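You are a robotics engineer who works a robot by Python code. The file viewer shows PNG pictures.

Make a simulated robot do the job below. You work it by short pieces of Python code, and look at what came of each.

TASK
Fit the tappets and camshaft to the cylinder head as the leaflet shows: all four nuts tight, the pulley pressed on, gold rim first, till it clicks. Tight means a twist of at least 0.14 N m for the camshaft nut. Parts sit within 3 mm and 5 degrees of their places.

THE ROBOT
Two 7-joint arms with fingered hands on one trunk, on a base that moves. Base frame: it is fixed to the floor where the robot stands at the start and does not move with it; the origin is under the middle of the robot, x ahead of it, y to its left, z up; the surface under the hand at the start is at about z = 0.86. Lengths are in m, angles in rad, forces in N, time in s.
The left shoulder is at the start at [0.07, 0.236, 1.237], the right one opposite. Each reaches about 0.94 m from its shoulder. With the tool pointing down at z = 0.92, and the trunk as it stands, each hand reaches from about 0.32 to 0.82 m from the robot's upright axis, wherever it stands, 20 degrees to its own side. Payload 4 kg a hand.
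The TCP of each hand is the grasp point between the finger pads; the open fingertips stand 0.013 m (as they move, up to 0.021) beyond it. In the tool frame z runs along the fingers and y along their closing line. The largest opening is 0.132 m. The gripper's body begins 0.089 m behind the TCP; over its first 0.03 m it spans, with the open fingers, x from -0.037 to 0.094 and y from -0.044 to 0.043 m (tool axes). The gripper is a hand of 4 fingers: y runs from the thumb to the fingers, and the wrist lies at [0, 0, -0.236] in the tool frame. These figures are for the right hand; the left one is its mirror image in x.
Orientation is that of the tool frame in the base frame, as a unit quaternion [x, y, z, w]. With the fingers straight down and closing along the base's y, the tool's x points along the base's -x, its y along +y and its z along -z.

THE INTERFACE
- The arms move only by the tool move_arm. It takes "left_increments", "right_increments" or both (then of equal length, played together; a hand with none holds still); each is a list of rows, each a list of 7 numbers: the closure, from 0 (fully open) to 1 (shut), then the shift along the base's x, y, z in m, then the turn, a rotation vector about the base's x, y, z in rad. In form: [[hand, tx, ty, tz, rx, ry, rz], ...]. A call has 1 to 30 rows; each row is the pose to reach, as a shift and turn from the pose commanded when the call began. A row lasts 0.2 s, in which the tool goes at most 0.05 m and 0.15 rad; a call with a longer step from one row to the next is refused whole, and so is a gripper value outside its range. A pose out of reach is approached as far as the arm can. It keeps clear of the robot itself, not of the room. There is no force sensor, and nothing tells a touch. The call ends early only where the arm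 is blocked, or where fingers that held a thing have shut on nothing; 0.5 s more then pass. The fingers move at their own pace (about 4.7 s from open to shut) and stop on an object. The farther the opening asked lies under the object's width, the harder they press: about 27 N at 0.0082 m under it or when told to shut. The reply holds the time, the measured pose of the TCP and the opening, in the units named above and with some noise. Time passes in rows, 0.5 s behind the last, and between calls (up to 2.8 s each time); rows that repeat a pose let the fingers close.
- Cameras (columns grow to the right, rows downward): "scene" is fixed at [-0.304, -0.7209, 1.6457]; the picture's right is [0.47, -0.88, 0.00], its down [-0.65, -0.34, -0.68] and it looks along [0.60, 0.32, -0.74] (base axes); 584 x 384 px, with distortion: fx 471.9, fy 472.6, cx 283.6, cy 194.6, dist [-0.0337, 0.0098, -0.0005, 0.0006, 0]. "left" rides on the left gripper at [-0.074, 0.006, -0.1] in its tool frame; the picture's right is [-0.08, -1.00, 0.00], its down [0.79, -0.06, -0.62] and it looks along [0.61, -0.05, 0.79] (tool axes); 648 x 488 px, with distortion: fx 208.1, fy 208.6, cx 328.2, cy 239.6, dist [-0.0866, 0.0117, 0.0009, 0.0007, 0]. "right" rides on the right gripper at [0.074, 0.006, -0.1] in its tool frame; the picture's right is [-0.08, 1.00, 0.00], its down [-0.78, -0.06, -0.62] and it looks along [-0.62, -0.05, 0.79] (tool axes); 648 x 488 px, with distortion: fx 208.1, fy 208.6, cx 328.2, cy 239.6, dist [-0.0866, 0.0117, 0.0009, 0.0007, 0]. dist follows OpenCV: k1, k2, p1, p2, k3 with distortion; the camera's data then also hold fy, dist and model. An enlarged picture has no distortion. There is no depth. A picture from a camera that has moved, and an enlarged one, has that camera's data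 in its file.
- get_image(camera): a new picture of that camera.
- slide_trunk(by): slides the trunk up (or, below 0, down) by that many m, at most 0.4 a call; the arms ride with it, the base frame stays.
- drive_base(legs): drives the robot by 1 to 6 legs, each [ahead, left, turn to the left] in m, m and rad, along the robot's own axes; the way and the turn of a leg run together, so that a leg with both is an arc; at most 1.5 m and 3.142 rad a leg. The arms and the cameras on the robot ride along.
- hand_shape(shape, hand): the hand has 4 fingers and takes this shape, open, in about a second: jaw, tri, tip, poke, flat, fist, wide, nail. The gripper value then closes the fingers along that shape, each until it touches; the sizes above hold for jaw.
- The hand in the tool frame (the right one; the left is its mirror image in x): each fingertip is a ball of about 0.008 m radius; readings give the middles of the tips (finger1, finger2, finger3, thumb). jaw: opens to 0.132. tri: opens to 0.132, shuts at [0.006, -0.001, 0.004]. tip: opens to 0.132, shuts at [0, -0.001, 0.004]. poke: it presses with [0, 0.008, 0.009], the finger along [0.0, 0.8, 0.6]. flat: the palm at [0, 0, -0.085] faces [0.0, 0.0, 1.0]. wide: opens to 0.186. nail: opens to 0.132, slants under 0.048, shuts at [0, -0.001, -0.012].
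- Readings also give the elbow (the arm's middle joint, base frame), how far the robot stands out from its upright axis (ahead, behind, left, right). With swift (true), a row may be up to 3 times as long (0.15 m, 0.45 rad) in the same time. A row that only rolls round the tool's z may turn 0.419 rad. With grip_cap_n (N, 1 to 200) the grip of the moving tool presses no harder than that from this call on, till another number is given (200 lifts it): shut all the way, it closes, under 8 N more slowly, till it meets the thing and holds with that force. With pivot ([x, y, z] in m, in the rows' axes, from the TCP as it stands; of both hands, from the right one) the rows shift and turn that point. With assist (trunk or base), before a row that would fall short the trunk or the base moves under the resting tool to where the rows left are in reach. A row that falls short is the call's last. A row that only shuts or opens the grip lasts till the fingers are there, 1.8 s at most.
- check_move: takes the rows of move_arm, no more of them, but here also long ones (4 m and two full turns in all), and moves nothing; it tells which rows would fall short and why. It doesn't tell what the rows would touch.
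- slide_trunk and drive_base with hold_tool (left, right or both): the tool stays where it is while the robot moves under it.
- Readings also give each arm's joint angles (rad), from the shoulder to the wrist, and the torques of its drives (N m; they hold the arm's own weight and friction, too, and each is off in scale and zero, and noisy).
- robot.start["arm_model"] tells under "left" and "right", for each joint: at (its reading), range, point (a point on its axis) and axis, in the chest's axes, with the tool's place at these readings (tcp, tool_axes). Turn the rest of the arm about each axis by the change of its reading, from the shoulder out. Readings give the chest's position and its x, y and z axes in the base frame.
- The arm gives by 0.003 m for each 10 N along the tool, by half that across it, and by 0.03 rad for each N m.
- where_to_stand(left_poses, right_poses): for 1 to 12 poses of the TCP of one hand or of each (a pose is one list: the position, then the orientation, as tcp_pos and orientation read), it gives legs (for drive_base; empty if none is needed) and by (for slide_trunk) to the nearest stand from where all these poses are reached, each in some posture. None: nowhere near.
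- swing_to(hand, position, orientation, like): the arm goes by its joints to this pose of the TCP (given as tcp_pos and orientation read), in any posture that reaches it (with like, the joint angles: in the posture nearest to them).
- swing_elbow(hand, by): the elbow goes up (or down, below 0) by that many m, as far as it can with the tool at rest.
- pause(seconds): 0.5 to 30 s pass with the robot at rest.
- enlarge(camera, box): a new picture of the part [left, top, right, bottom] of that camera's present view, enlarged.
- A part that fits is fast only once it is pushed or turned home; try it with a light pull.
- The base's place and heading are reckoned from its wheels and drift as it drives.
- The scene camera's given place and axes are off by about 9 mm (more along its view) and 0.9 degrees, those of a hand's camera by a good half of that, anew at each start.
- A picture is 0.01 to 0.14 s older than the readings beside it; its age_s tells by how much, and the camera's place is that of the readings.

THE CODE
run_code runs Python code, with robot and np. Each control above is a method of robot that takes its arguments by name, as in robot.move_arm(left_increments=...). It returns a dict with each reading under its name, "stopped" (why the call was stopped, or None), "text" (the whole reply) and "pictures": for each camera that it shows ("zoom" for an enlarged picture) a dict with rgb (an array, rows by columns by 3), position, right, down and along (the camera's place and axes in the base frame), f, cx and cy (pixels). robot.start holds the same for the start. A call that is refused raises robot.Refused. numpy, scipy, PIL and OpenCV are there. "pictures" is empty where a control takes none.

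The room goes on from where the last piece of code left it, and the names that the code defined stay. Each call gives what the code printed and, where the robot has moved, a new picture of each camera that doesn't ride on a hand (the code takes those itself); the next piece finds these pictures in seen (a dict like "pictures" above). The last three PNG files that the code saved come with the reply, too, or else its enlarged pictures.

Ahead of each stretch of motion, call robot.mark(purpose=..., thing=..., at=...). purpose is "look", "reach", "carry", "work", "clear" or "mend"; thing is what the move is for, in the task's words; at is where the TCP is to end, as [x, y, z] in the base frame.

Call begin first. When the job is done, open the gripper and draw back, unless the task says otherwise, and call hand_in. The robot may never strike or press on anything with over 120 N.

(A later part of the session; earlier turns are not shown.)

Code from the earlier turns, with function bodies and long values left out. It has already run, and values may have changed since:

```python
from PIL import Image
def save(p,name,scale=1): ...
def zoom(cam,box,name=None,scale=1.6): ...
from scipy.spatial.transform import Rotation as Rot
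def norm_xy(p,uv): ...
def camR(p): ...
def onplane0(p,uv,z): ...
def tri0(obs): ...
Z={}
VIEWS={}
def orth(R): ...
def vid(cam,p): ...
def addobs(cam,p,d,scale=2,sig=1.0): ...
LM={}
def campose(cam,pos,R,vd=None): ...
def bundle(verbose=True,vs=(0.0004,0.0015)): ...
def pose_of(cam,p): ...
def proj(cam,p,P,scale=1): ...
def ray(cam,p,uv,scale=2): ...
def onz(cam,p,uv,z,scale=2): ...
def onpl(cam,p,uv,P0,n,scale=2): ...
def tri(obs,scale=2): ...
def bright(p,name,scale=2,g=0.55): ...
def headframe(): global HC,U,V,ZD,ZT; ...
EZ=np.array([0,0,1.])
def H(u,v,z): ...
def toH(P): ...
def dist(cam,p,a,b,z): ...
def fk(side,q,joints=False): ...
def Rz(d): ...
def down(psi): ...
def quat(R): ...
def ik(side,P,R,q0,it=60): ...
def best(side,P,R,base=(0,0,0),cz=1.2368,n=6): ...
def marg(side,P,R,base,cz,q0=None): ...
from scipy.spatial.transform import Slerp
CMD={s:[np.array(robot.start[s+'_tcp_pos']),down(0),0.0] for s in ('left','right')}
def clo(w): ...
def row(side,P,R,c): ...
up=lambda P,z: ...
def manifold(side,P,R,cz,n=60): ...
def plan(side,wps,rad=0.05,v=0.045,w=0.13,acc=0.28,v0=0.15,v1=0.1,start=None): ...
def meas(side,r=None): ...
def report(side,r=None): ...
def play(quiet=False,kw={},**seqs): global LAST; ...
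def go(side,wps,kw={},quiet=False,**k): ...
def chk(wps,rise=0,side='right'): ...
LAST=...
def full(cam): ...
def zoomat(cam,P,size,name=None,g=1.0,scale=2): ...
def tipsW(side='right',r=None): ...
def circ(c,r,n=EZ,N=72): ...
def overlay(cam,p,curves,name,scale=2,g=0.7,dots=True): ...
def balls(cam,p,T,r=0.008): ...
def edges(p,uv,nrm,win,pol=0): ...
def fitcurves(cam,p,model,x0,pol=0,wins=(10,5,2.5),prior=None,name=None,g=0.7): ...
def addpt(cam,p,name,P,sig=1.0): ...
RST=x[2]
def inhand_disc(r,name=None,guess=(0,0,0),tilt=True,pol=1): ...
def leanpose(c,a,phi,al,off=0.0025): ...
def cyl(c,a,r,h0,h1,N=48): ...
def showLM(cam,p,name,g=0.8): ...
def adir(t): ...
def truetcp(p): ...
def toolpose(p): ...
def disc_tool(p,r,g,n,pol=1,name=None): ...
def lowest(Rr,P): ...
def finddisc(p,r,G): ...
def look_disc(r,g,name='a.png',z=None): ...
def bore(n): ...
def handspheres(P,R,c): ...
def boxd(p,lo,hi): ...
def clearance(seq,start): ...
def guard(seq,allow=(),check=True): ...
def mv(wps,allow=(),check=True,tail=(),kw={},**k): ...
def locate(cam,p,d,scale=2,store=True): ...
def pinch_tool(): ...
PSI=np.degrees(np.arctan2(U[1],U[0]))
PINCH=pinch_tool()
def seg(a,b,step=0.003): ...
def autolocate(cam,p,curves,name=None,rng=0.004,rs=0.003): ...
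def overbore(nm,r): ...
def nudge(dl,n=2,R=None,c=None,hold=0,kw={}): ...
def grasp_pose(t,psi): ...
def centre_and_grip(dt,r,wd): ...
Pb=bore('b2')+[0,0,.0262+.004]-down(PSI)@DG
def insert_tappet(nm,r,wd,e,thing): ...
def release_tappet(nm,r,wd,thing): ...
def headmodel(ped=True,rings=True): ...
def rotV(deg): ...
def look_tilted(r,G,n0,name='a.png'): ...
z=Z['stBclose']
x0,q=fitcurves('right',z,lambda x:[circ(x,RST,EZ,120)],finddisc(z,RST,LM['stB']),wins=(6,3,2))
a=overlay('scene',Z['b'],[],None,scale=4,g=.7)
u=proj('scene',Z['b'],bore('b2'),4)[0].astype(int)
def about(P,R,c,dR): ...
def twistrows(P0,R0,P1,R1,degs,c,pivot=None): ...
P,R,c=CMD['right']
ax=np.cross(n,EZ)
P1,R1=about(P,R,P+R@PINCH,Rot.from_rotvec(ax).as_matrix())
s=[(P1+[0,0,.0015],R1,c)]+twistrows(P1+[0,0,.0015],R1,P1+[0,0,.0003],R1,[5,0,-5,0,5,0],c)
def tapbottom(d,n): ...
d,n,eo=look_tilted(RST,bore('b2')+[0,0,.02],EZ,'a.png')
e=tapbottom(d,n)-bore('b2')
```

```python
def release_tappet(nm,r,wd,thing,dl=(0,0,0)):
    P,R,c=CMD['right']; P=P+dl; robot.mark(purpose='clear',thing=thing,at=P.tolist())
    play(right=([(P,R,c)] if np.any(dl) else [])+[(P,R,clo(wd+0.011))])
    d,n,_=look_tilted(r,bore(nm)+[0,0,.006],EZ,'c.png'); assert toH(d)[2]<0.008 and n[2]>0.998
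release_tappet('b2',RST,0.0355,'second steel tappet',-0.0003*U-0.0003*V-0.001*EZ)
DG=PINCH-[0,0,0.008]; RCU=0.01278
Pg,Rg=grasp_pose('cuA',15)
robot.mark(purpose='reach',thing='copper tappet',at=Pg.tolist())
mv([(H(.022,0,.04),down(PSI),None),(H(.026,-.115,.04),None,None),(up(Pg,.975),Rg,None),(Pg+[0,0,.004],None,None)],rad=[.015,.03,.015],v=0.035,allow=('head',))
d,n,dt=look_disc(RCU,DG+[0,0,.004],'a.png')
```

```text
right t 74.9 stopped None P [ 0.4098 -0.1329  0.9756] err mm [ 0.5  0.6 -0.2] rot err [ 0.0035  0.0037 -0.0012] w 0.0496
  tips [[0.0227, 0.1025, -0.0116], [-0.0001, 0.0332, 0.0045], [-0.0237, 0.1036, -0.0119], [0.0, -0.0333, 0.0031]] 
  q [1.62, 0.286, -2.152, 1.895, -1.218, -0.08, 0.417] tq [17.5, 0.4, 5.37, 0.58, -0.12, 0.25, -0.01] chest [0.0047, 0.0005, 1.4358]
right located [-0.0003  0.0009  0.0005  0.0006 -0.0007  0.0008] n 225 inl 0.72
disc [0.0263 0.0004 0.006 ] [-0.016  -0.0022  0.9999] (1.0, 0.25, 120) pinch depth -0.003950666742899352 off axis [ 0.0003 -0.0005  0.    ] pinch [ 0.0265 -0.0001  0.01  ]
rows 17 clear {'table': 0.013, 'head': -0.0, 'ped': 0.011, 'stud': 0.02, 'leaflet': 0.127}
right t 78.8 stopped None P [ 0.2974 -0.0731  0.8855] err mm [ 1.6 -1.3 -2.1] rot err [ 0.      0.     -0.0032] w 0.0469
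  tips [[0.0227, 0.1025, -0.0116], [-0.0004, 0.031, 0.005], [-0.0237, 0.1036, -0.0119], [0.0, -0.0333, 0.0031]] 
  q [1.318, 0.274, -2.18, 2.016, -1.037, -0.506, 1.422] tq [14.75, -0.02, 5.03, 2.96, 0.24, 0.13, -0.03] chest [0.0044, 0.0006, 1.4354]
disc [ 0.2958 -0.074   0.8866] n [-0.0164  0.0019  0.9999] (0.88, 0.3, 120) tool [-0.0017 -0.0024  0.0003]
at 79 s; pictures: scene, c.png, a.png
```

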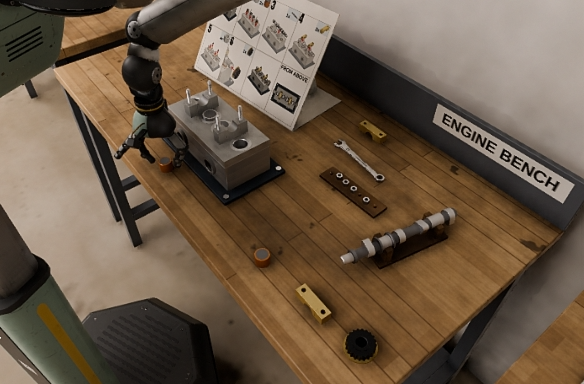

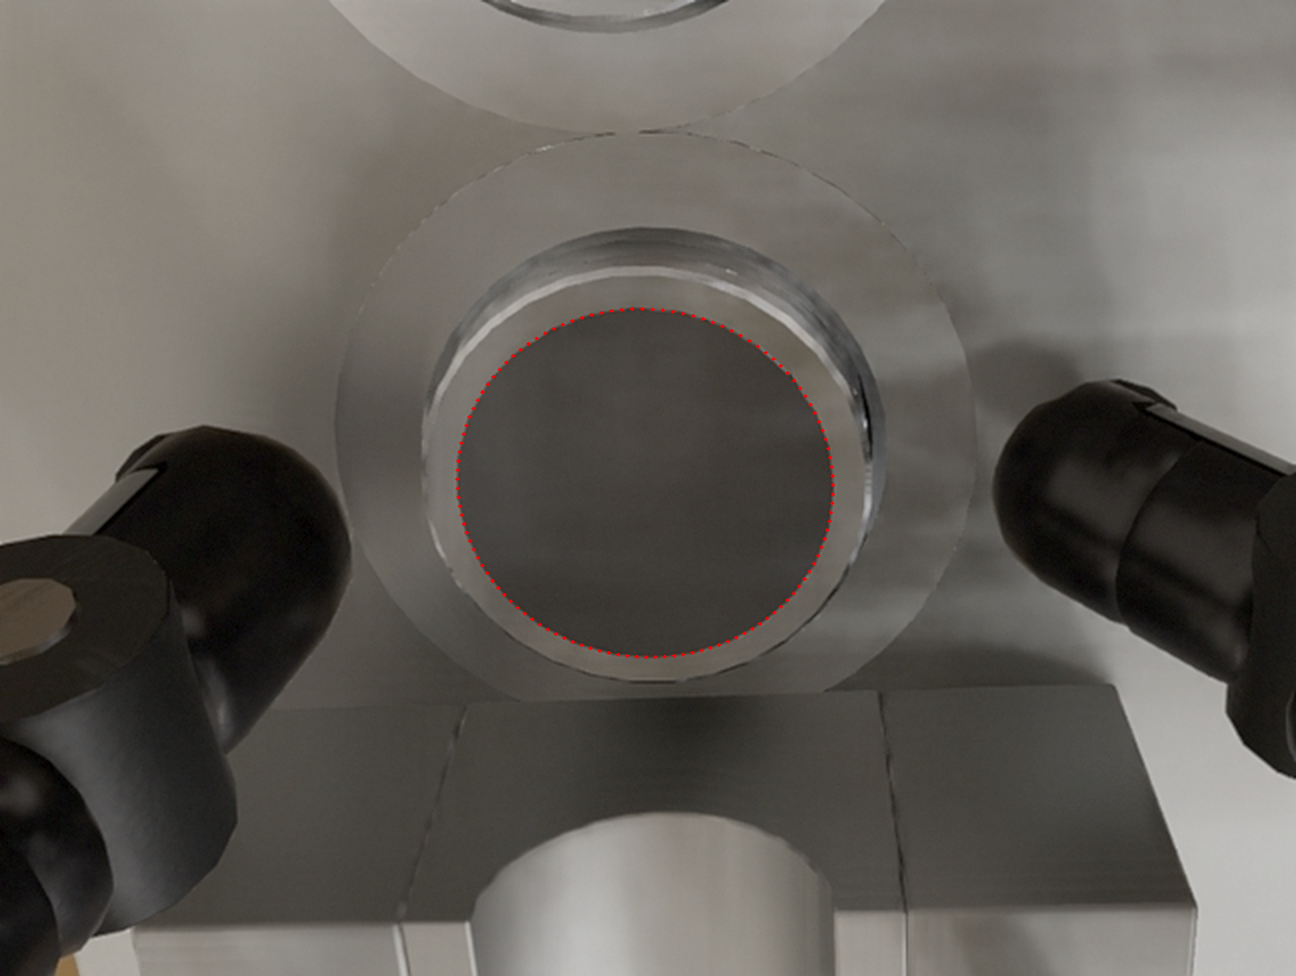

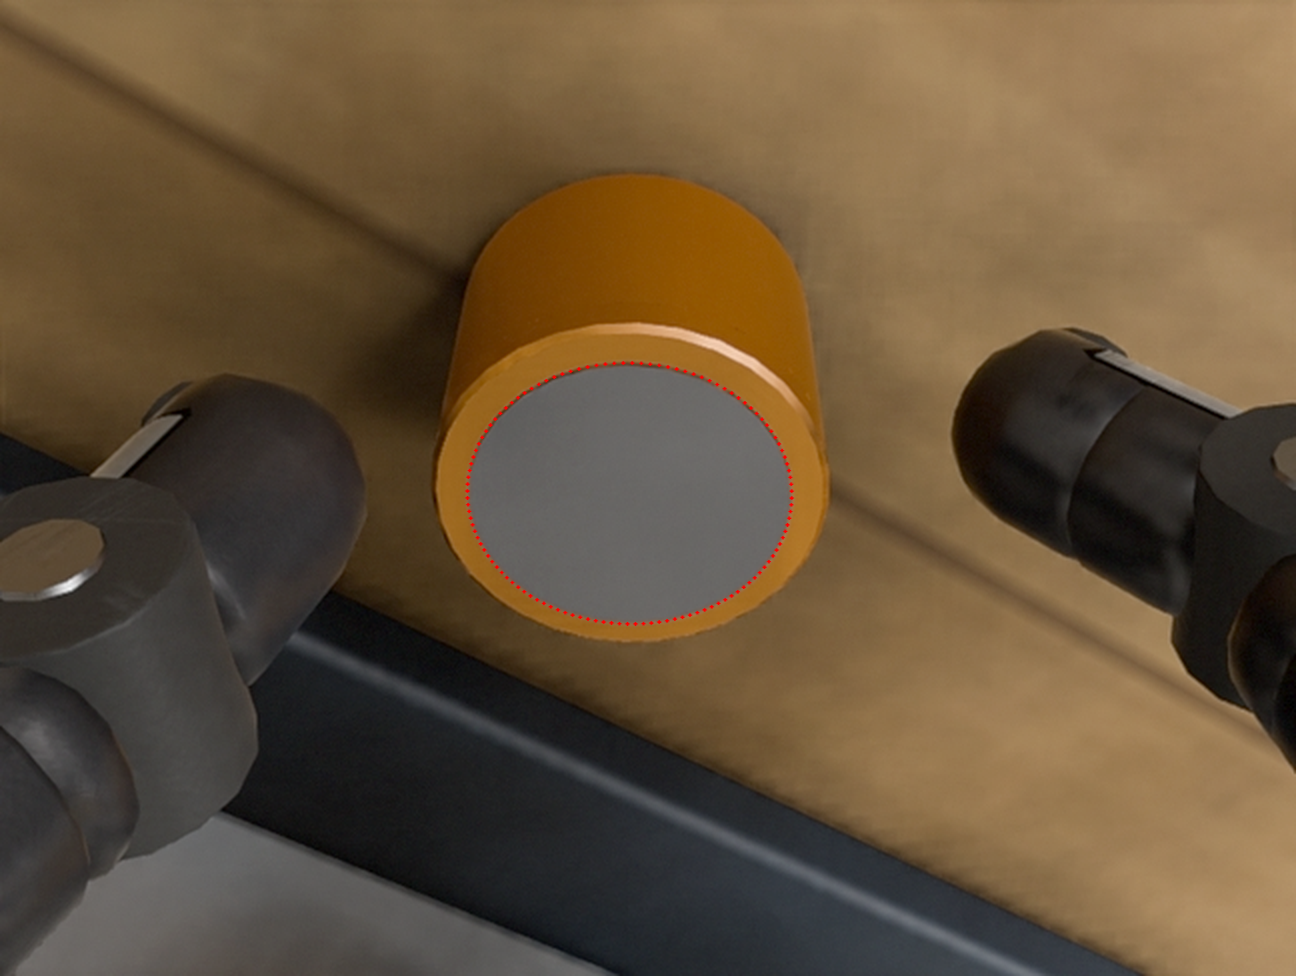

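```python
def centre_and_grip(dt,r,wd):
    nudge(CMD['right'][1]@(dt-DG),3,c=clo(wd+.008))
    d,n,dt=look_disc(r,DG,None)
    assert np.linalg.norm(dt-DG)<0.003
    dl=CMD['right'][1]@(dt-DG) if abs(dt[0]-DG[0])>0.0006 or dt[2]-DG[2]>0.001 else np.zeros(3)
    P,R,c=CMD['right']; play(right=([(P+dl,R,c)] if dl.any() else [])+[(P+dl,R,clo(wd-.0065))])
    d,n,dt=look_disc(r,DG,None); assert abs(dt[0]-DG[0])<0.0015 and dt[2]<DG[2]+0.0012 and wd-0.0058<LAST['right_grip_width']<wd-0.002
centre_and_grip(dt,RCU,0.0315)
Pb=bore('b1')+[0,0,.0252+.004]-down(PSI)@DG
robot.mark(purpose='carry',thing='copper tappet',at=(Pb-[0,0,.011]).tolist())
mv([(up(CMD['right'][0],.96),None,None),(H(0.085,-.115,.05),down(PSI),None),(H(0.102,-.06,.05),None,None),(up(Pb,ZD+.05),None,None),(Pb,None,None)],rad=[.025,.02,.02,.015],v=0.035,acc=.2)
e=overbore('b1',RCU)
```

```text
right t 79.6 stopped None P [ 0.2949 -0.0744  0.884 ] err mm [-2.4 -1.5  0.3] rot err [ 0.002   0.0003 -0.0032] w 0.0393
  tips [[0.0227, 0.1025, -0.0116], [0.0004, 0.0275, 0.0055], [-0.0237, 0.1036, -0.0119], [0.0, -0.03, 0.0045]] 
  q [1.311, 0.276, -2.183, 2.011, -1.03, -0.51, 1.412] tq [15.15, 0.21, 4.92, 2.82, 0.21, 0.06, -0.01] chest [0.0044, 0.0005, 1.4354]
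disc [ 0.2973 -0.076   0.8871] n [-0.0111  0.007   0.9999] (0.87, 0.28, 120) tool [-0.003  -0.0018 -0.0026]
right t 81.1 stopped None P [ 0.2984 -0.0726  0.8816] err mm [-1.5  0.4 -1.1] rot err [ 0.      0.     -0.0032] w 0.027
  tips [[0.023, 0.092, -0.0026], [-0.0002, 0.0212, 0.0051], [-0.023, 0.0912, -0.0031], [0.0001, -0.0222, 0.0028]] 
  q [1.311, 0.279, -2.182, 1.998, -1.025, -0.504, 1.398] tq [15.36, -0.46, 5.33, 3.31, 0.11, 0.12, 0.04] chest [0.0044, 0.0005, 1.4354]
disc [ 0.2969 -0.0753  0.8881] n [-0.0158  0.0236  0.9996] (0.93, 0.26, 120) tool [ 0.0015  0.0003 -0.0047]
Traceback (most recent call last):
  File "code65", line 9, in <module>
    centre_and_grip(dt,RCU,0.0315)
    ~~~~~~~~~~~~~~~^^^^^^^^^^^^^^^
  File "code65", line 8, in centre_and_grip
    d,n,dt=look_disc(r,DG,None); assert abs(dt[0]-DG[0])<0.0015 and dt[2]<DG[2]+0.0012 and wd-0.0058<LAST['right_grip_width']<wd-0.002
                                        ^^^^^^^^^^^^^^^^^^^^^^^^^^^^^^^^^^^^^^^^^^^^^^^^^^^^^^^^^^^^^^^^^^^^^^^^^^^^^^^^^^^^^^^^^^^^^^
AssertionError
at 81 s; pictures: scene, 279_zoom.png, 282_zoom.png
```

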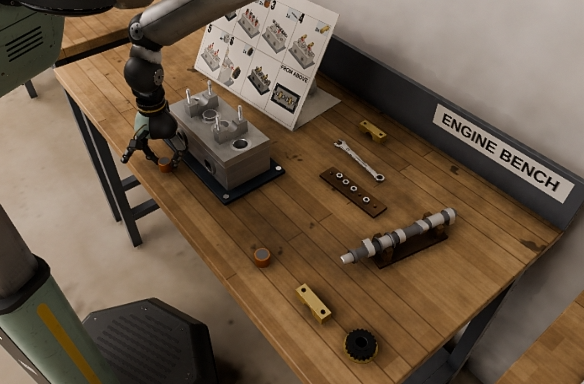

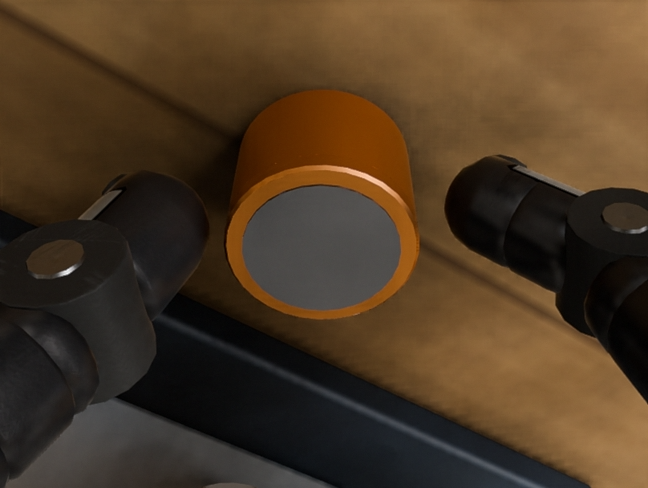

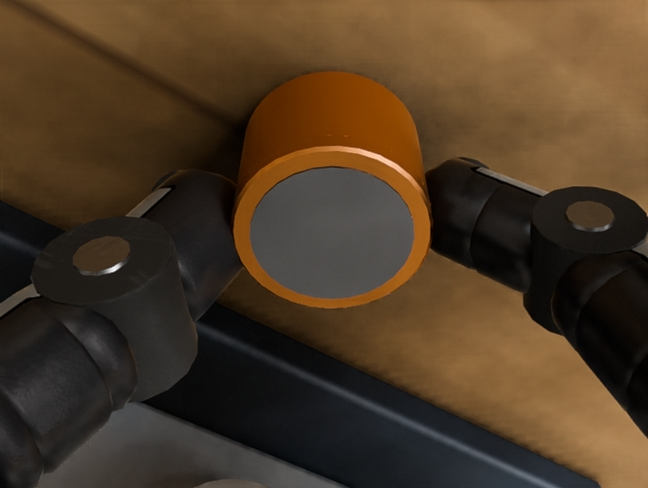

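```python
Pb=bore('b1')+[0,0,.0252+.004]-down(PSI)@DG
robot.mark(purpose='carry',thing='copper tappet',at=(Pb-[0,0,.011]).tolist())
nudge([0,0,.008],5)
d,n,dt=look_disc(RCU,DG,'a.png')
```

```text
right t 82.4 stopped None P [ 0.2983 -0.0729  0.8901] err mm [-1.6  0.1 -0.6] rot err [ 0.002   0.0003 -0.0032] w 0.027
  tips [[0.0233, 0.0778, 0.003], [-0.0002, 0.0212, 0.0051], [-0.0234, 0.0768, 0.0038], [0.0001, -0.0222, 0.0028]] 
  q [1.326, 0.283, -2.171, 2.023, -1.044, -0.499, 1.421] tq [15.27, -0.79, 5.38, 3.04, 0.07, 0.14, 0.03] chest [0.0044, 0.0005, 1.4354]
disc [ 0.2972 -0.0747  0.8962] n [-0.0254  0.0059  0.9997] (0.92, 0.24, 120) tool [ 0.0014  0.0001 -0.004 ]
at 82 s; pictures: scene, a.png
```

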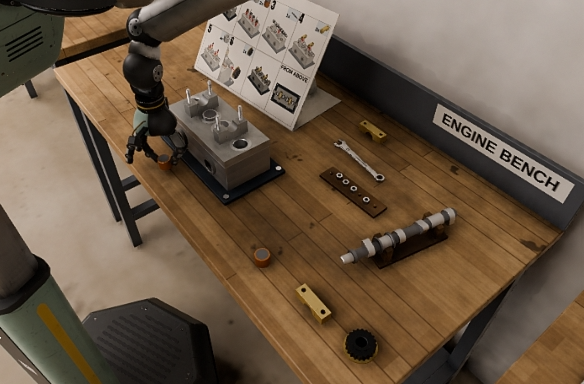

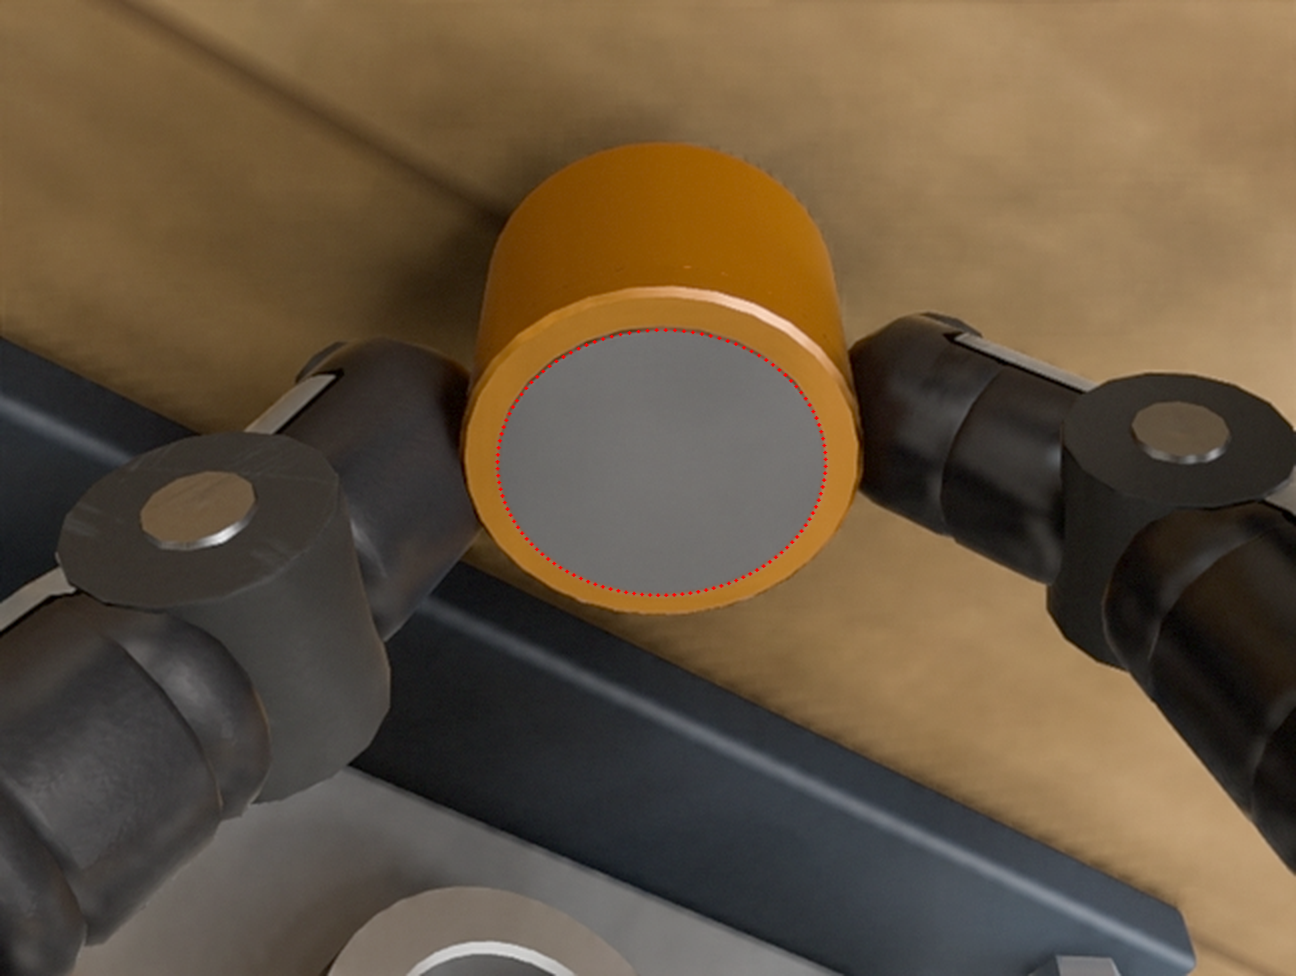

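```python
Pb=bore('b1')+[0,0,.0252+.004]-down(PSI)@dt; c=CMD['right'][2]
mv([(up(CMD['right'][0],.96),None,None),(H(0.085,-.115,.05),down(PSI),None),(H(0.102,-.06,.05),None,None),(up(Pb,ZD+.05),None,None),(Pb,None,None)],rad=[.025,.02,.02,.015],v=0.035,acc=.15,tail=(c,))
e=overbore('b1',RCU)
```

```text
rows 19 clear {'table': 0.019, 'head': 0.01, 'ped': 0.017, 'stud': 0.021, 'leaflet': 0.135}
right t 86.6 stopped None P [ 0.437  -0.066   0.9864] err mm [-2.   0.4 -1. ] rot err [0.     0.     0.0003] w 0.0269
  tips [[0.0225, 0.0769, 0.0046], [-0.0002, 0.0212, 0.0051], [-0.0234, 0.0768, 0.0038], [0.0001, -0.0222, 0.0028]] 
  q [1.62, 0.3, -2.089, 1.861, -1.07, -0.096, 0.363] tq [18.65, -0.1, 6.89, -0.06, 0.1, 0.04, 0.05] chest [0.0055, -0.0004, 1.4382]
right located [ 0.001   0.0014 -0.     -0.0014  0.0014  0.0014] n 161 inl 0.71
disc [ 0.4366 -0.066   0.9908] n [-0.0216 -0.0055  0.9998] (0.99, 0.2, 120) tool [ 0.0014  0.0003 -0.004 ]
bottom rel bore (u,v,z) mm [ 0.6244 -1.9045  3.3632]
at 87 s; pictures: scene, b.png, a.png
```

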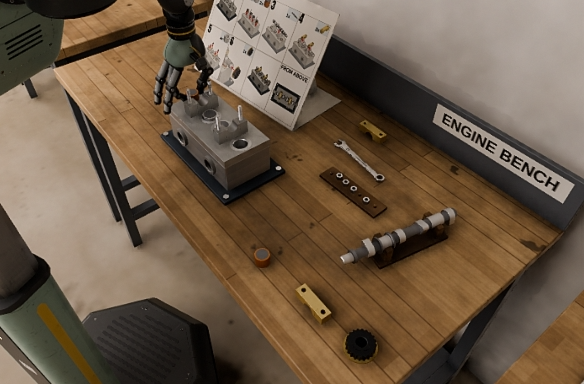

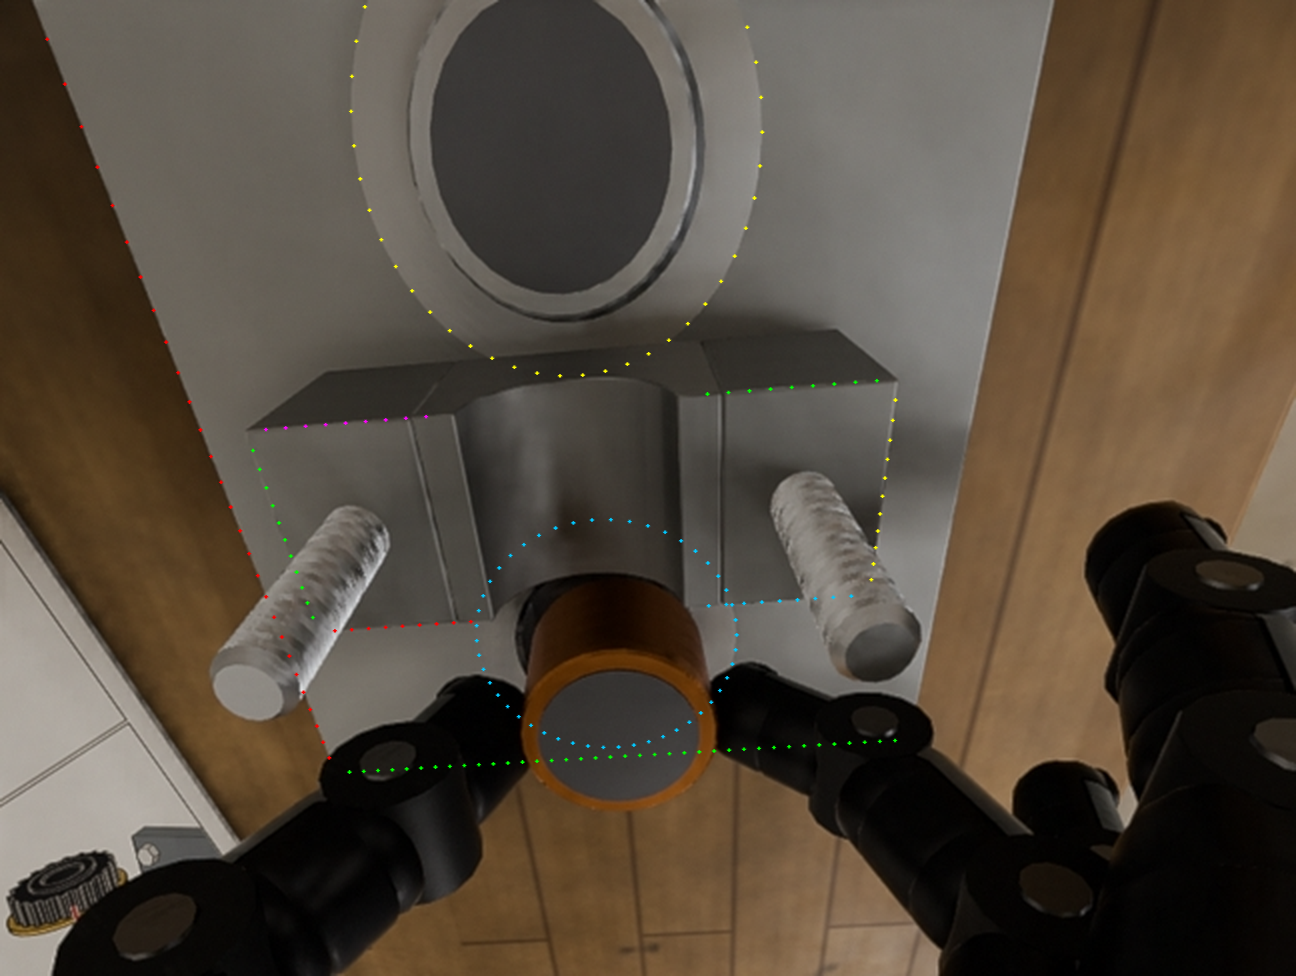

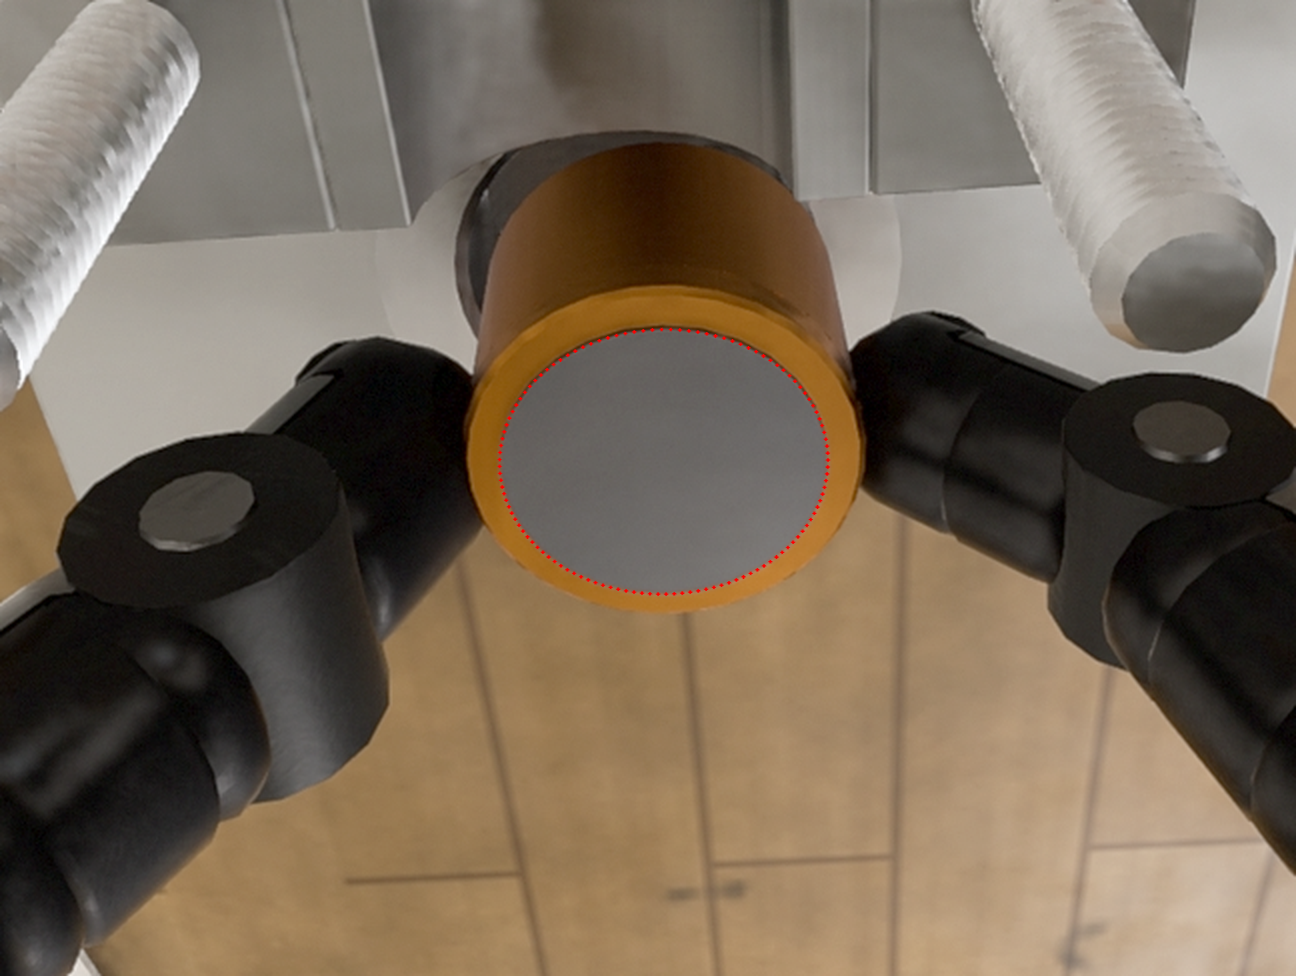

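```python
_al=autolocate
def autolocate(cam,p,curves,name=None,**k):
    kk=vid(cam,p); o,R=campose(*VIEWS[kk]); cs=[c[((c-o)@R[:,2])>0.02] for c in curves]
    return _al(cam,p,[c for c in cs if len(c)>2],name,**k)
nudge([-e[0]*.8,-e[1]*.8,-e[2]+0.0008],2,hold=2)
e=overbore('b1',RCU)
def twist_in(e,depth=0.0068):
    P,R,c=CMD['right']; P0=P-[e[0],e[1],0]; P1=P0-[0,0,e[2]+depth]
    s=[(P0,R,c)]+twistrows(P0,R,P1,R,[0,5,0,-5,0,5,0,0],c); guard(s,allow=('head',),check=False); play(right=s)
assert np.linalg.norm(e[:2])<0.0013
twist_in(e)
d,n,eo=look_tilted(RCU,bore('b1')+[0,0,.019],EZ,'a.png'); e=tapbottom(d,n)-bore('b1'); print(1000*toH(HC+e))
import os; os.remove('b.png')
```

```text
right t 87.5 stopped None P [ 0.4388 -0.0686  0.9831] err mm [-1.4 -1.1 -1.8] rot err [0.     0.     0.0003] w 0.0269
  tips [[0.0225, 0.0769, 0.0046], [-0.0002, 0.0212, 0.0051], [-0.0234, 0.0768, 0.0038], [0.0001, -0.0222, 0.0028]] 
  q [1.614, 0.304, -2.094, 1.85, -1.065, -0.098, 0.349] tq [18.9, -0.21, 6.79, 0.19, 0.09, 0.03, 0.05] chest [0.0057, -0.0003, 1.4382]
right located [ 0.0008  0.0016 -0.0011 -0.0022  0.0005  0.001 ] n 191 inl 0.75
disc [ 0.4391 -0.0681  0.9875] n [-0.0218 -0.0053  0.9997] (1.0, 0.24, 120) tool [ 0.0014  0.0002 -0.004 ]
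bottom rel bore (u,v,z) mm [-0.3742  1.2309  0.0665]
rows 9 clear {'table': 0.103, 'head': 0.003, 'ped': 0.012, 'stud': 0.019, 'leaflet': 0.131}
right t 89.6 stopped None P [ 0.4393 -0.067   0.9773] err mm [ 0.1 -0.4 -0.7] rot err [ 0.0011 -0.0017 -0.0014] w 0.0269
  tips [[0.0225, 0.0769, 0.0046], [-0.0002, 0.0212, 0.0051], [-0.0234, 0.0768, 0.0038], [0.0001, -0.0222, 0.0028]] 
  q [1.609, 0.298, -2.103, 1.847, -1.054, -0.103, 0.354] tq [18.61, 0.63, 6.68, 0.53, 0.07, 0.1, 0.04] chest [0.0061, 0.0011, 1.437]
right located [ 0.001   0.0008 -0.0008 -0.0004  0.0014  0.0015] n 191 inl 0.7
disc [ 0.0988 -0.0006  0.0196] [-0.03   -0.021   0.9993] (0.99, 0.24, 120) pinch depth 0.008472765024456626 off axis [0.0018 0.0009 0.0001] pinch [0.1008 0.0005 0.0112]
[ 0.2151 -0.0996 -5.6028]
at 90 s; pictures: scene, a.png
```

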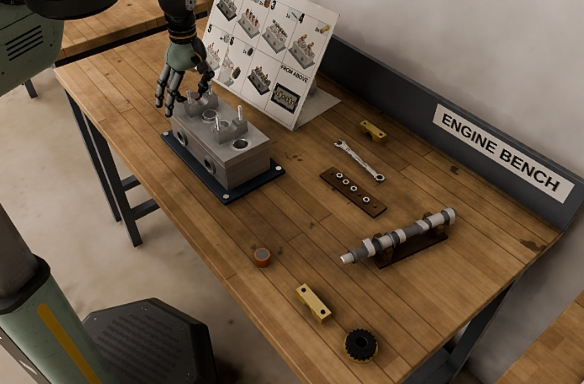

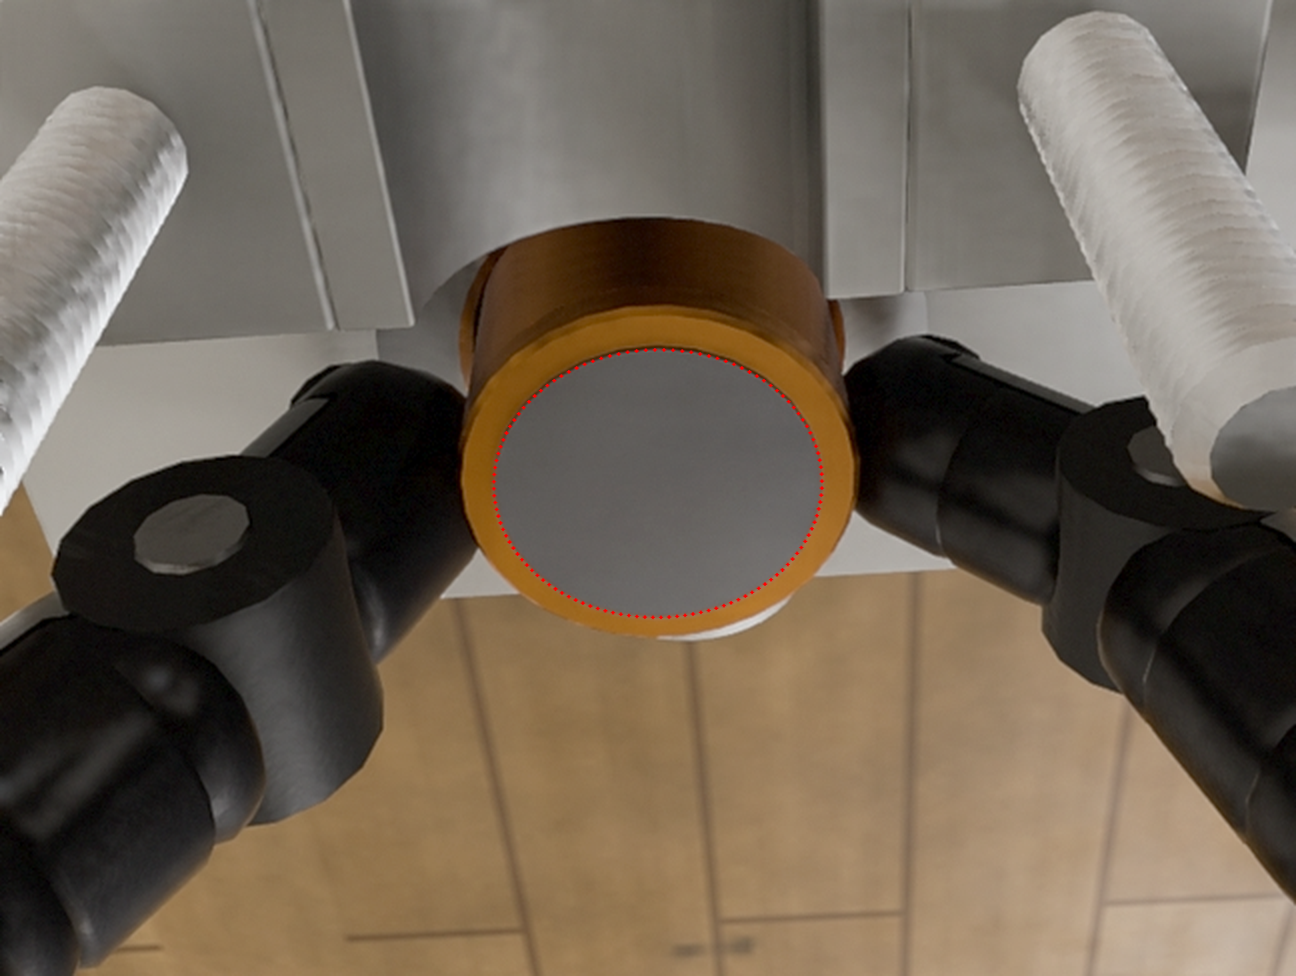

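```python
release_tappet('b1',RCU,0.0315,'copper tappet',-0.0012*EZ)
Pg,Rg=grasp_pose('cuB',PSI)
robot.mark(purpose='reach',thing='second copper tappet',at=Pg.tolist())
mv([(H(.101,0,.105),None,None),([.35,-.33,1.06],None,clo(.045)),([.27,-.42,1.0],None,None),(up(Pg,.935),Rg,None),(Pg+[0,0,.004],None,None)],rad=[.025,.05,.05,.02],v=0.045,acc=.16,allow=('head',),tail=(clo(.045),)*2)
d,n,dt=look_disc(RCU,DG+[0,0,.004],'a.png'); os.remove('c.png')
```

```text
right t 91.5 stopped None P [ 0.4391 -0.0666  0.9772] err mm [-0.1  0.   0.4] rot err [ 0.0011 -0.0017 -0.0014] w 0.0421
  tips [[0.0226, 0.1011, -0.012], [0.0001, 0.029, 0.0044], [-0.0237, 0.1015, -0.0113], [-0.0009, -0.0308, 0.0046]] 
  q [1.607, 0.295, -2.105, 1.841, -1.052, -0.103, 0.351] tq [18.81, 0.45, 6.51, 0.12, 0.1, 0.09, 0.02] chest [0.006, 0.0011, 1.437]
right located [-0.0005  0.0022 -0.0009  0.0003  0.0007  0.0007] n 198 inl 0.78
disc [0.0998 0.0002 0.0064] [ 0.0025 -0.0035  1.    ] (0.98, 0.25, 120) pinch depth -0.0037910725249528914 off axis [ 0.0015  0.0005 -0.    ] pinch [0.1014 0.0007 0.0102]
rows 22 clear {'table': 0.013, 'head': 0.005, 'ped': 0.015, 'stud': 0.023, 'leaflet': 0.128}
right t 96.7 stopped None P [ 0.1709 -0.4098  0.886 ] err mm [ 0.1  0.5 -1.6] rot err [ 0.0011 -0.0017 -0.0014] w 0.0437
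  tips [[0.023, 0.1019, -0.0123], [0.0001, 0.0296, 0.005], [-0.0237, 0.1015, -0.0113], [-0.0007, -0.0319, 0.004]] 
  q [1.107, 1.611, -2.236, 2.208, -0.522, -0.55, -0.894] tq [2.86, 6.49, 2.24, 3.26, -0.01, 0.0, 0.07] chest [0.0028, -0.0006, 1.4356]
disc [ 0.1733 -0.4084  0.8878] n [-0.0006  0.0012  1.    ] (0.99, 0.23, 120) tool [-0.0032 -0.0023  0.0003]
at 97 s; pictures: scene, a.png
```

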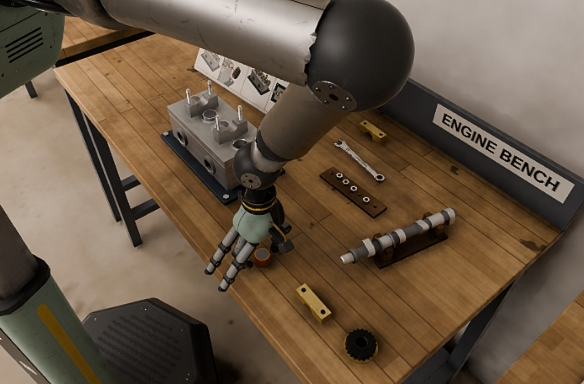

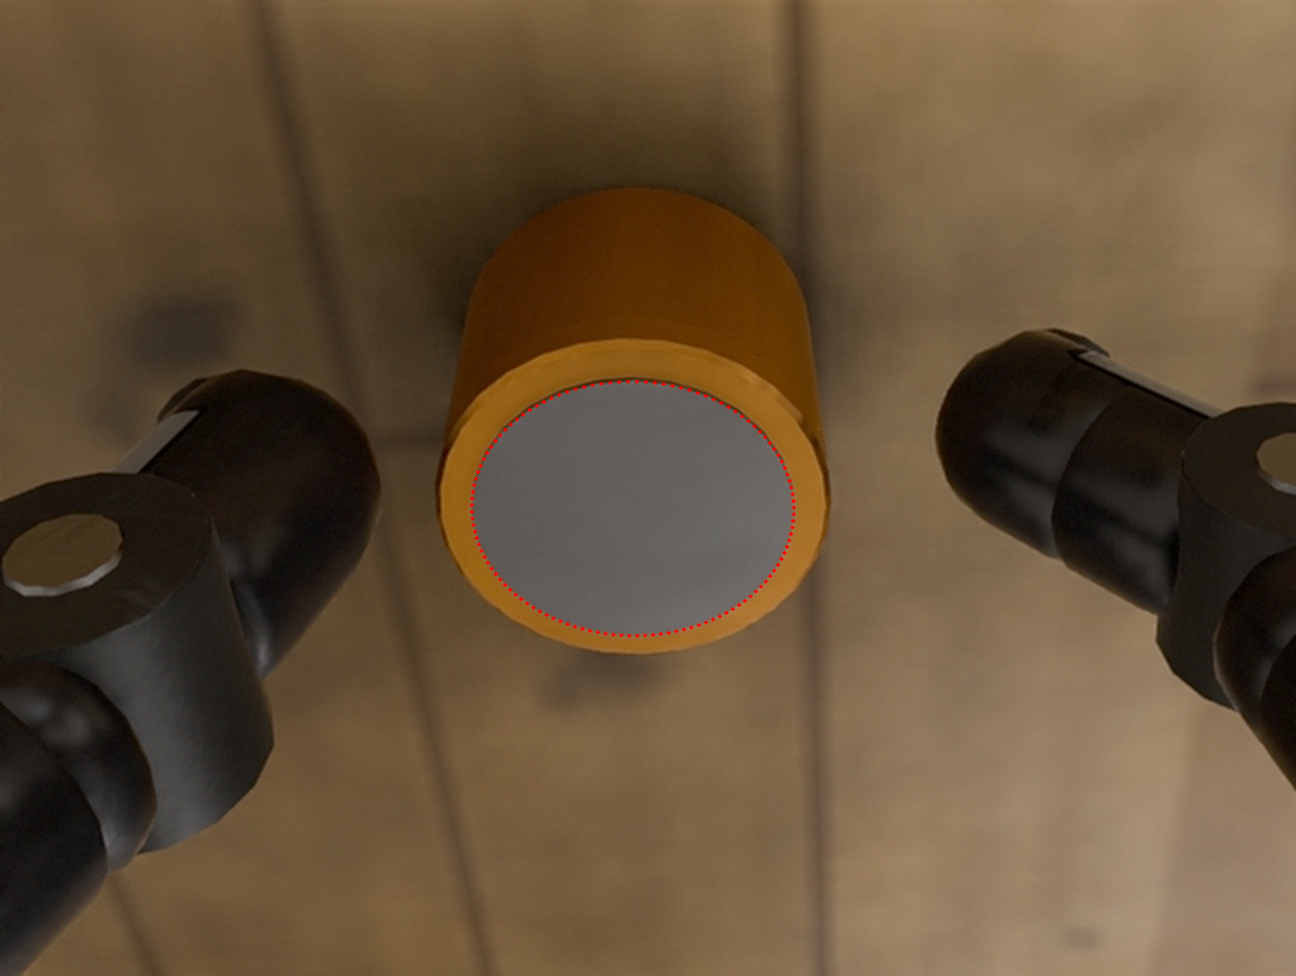

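```python
P,R,c=CMD['right']; dl=R@(dt-DG)*[.85,.85,1]-[0,0,.0003]
play(right=[(P+dl*t,R,c) for t in(.4,.8,1)]+[(P+dl,R,clo(.025))])
d,n,dt=look_disc(RCU,DG,'a.png'); assert abs(dt[0]-DG[0])<0.002 and dt[2]<DG[2]+0.001 and LAST['right_grip_width']>0.0257
Pb=bore('b4')+[0,0,.0252+.004]-down(PSI)@dt; c=CMD['right'][2]
robot.mark(purpose='carry',thing='second copper tappet',at=(Pb-[0,0,.011]).tolist())
mv([(up(CMD['right'][0],.93),None,None),([.31,-.35,ZD+.05],None,None),(up(Pb,ZD+.05),None,None),(Pb,None,None)],rad=[.02,.05,.012],v=0.035,acc=.15,tail=(c,c))
e=overbore('b4',RCU); os.remove('a.png')
```

```text
right t 98.7 stopped None P [ 0.1726 -0.4093  0.8819] err mm [-0.2 -0.7 -1.5] rot err [ 0.0011 -0.0017 -0.0014] w 0.0275
  tips [[0.0234, 0.095, -0.0055], [0.0001, 0.02, 0.0057], [-0.0229, 0.0943, -0.0057], [0.0001, -0.0229, 0.0026]] 
  q [1.101, 1.595, -2.239, 2.197, -0.515, -0.55, -0.888] tq [2.45, 6.58, 2.2, 3.33, 0.06, 0.05, 0.01] chest [0.0029, -0.0007, 1.4356]
disc [ 0.1739 -0.4097  0.8868] n [-0.0066  0.0133  0.9999] (1.0, 0.24, 120) tool [-0.0022 -0.0009 -0.0038]
rows 17 clear {'table': 0.011, 'head': 0.012, 'ped': 0.018, 'stud': 0.023, 'leaflet': 0.136}
right t 102.2 stopped None P [ 0.3594 -0.252   0.9847] err mm [ 1.2 -1.4 -2.9] rot err [ 0.0011 -0.0017 -0.0014] w 0.0267
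  tips [[0.0232, 0.0791, 0.003], [-0.0004, 0.0206, 0.0047], [-0.0238, 0.0798, 0.0039], [0.0001, -0.0229, 0.0026]] 
  q [1.412, 0.983, -1.901, 2.218, -1.241, -0.347, 0.033] tq [13.96, 2.0, 6.09, 2.39, 0.09, 0.08, -0.02] chest [0.0042, -0.0013, 1.4366]
right located [ 0.0007  0.002  -0.0008 -0.0008 -0.0015  0.0016] n 204 inl 0.71
disc [ 0.3601 -0.2489  0.9891] n [-0.0132  0.0243  0.9996] (0.97, 0.23, 120) tool [-0.0019 -0.0005 -0.0035]
bottom rel bore (u,v,z) mm [-0.8224  0.7305  1.6827]
at 102 s; pictures: scene, b.png
```

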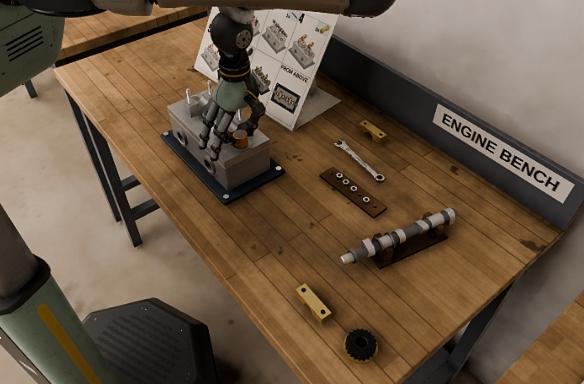

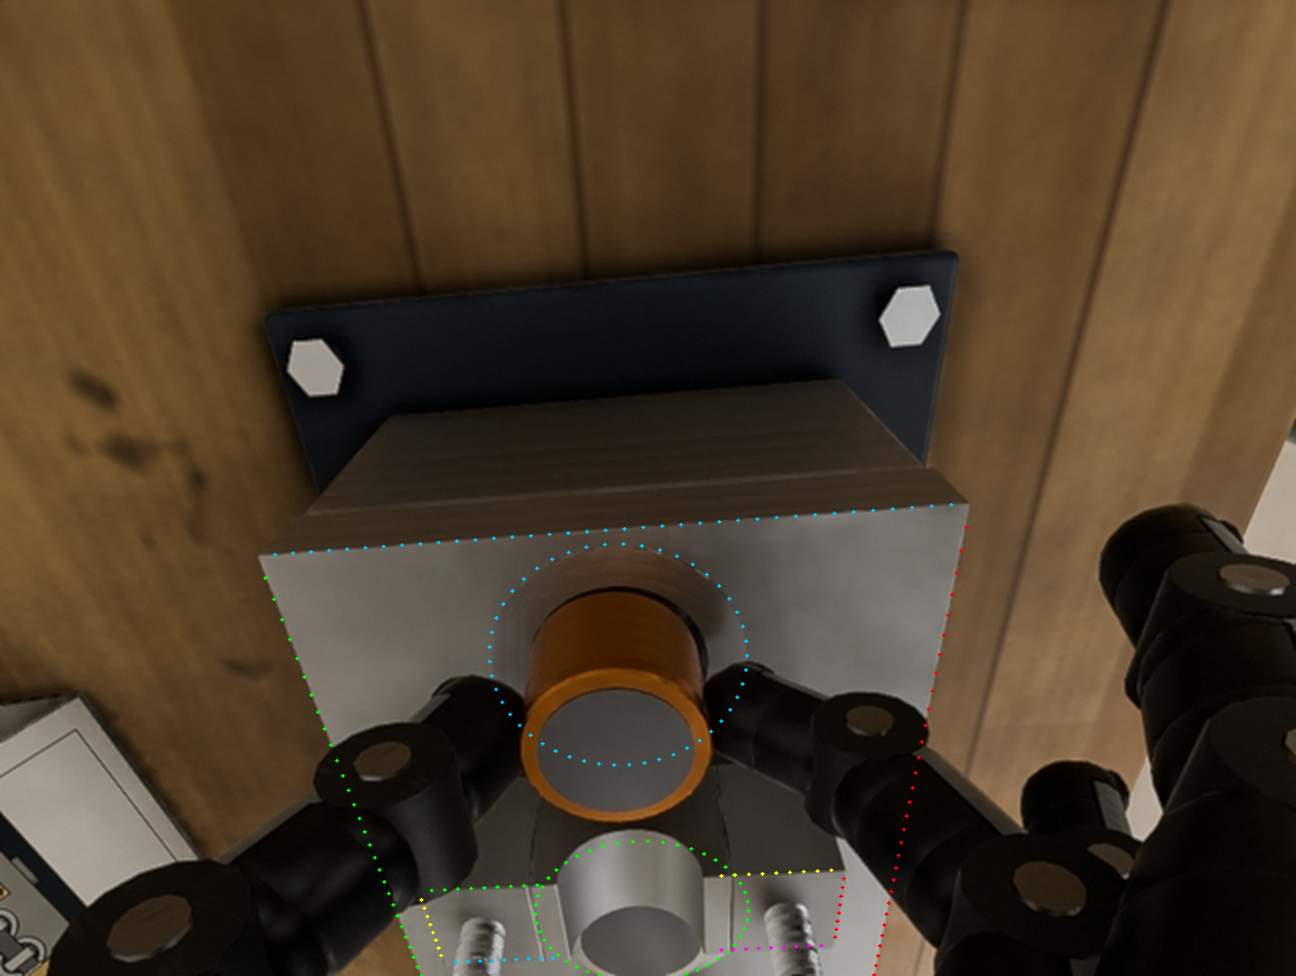

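```python
nn=np.array([-0.0132,0.0243,1])+0.005*U; P,R,c=CMD['right']; P0,R0_=about(P,R,P+R@(dt+[0,0,.025]),Rot.from_rotvec(0.8*np.cross(nn,EZ)).as_matrix())
P0=P0-0.7*np.array([e[0],e[1],0]); P1=P0-[0,0,e[2]+0.0078]
s=[(P0,R0_,c)]*2+twistrows(P0,R0_,P1,R0_,[0,5,0,-5,0,5,0,0],c); guard(s,allow=('head',),check=False); play(right=s)
d,n,eo=look_tilted(RCU,bore('b4')+[0,0,.019],EZ,'a.png'); e=tapbottom(d,n)-bore('b4'); print(1000*toH(HC+e))
if e[2]<-0.005 and n[2]>0.999:
    release_tappet('b4',RCU,0.0315,'second copper tappet'); os.remove('a.png')
```

```text
rows 10 clear {'table': 0.103, 'head': 0.002, 'ped': 0.013, 'stud': 0.02, 'leaflet': 0.131}
right t 104.4 stopped None P [ 0.3575 -0.2502  0.9774] err mm [-0.7  0.1 -0.7] rot err [ 0.0019  0.0003 -0.0014] w 0.0274
  tips [[0.0233, 0.0779, 0.0043], [-0.0004, 0.0188, 0.0045], [-0.0224, 0.078, 0.0043], [0.0001, -0.0229, 0.0026]] 
  q [1.379, 1.0, -1.885, 2.199, -1.213, -0.344, -0.012] tq [13.23, 2.36, 5.69, 2.59, -0.1, 0.49, -0.02] chest [0.0044, -0.0015, 1.4365]
right located [ 0.0003  0.0016 -0.0011 -0.0008 -0.0012  0.0025] n 176 inl 0.68
disc [-0.0984 -0.0002  0.0196] [-0.0454  0.0059  0.999 ] (0.99, 0.25, 120) pinch depth 0.008284035624000027 off axis [-0.0013 -0.0002 -0.0001] pinch [-0.0993 -0.0005  0.0113]
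[ 1.0725 -0.3852 -5.5457]
at 104 s; pictures: scene, a.png
```

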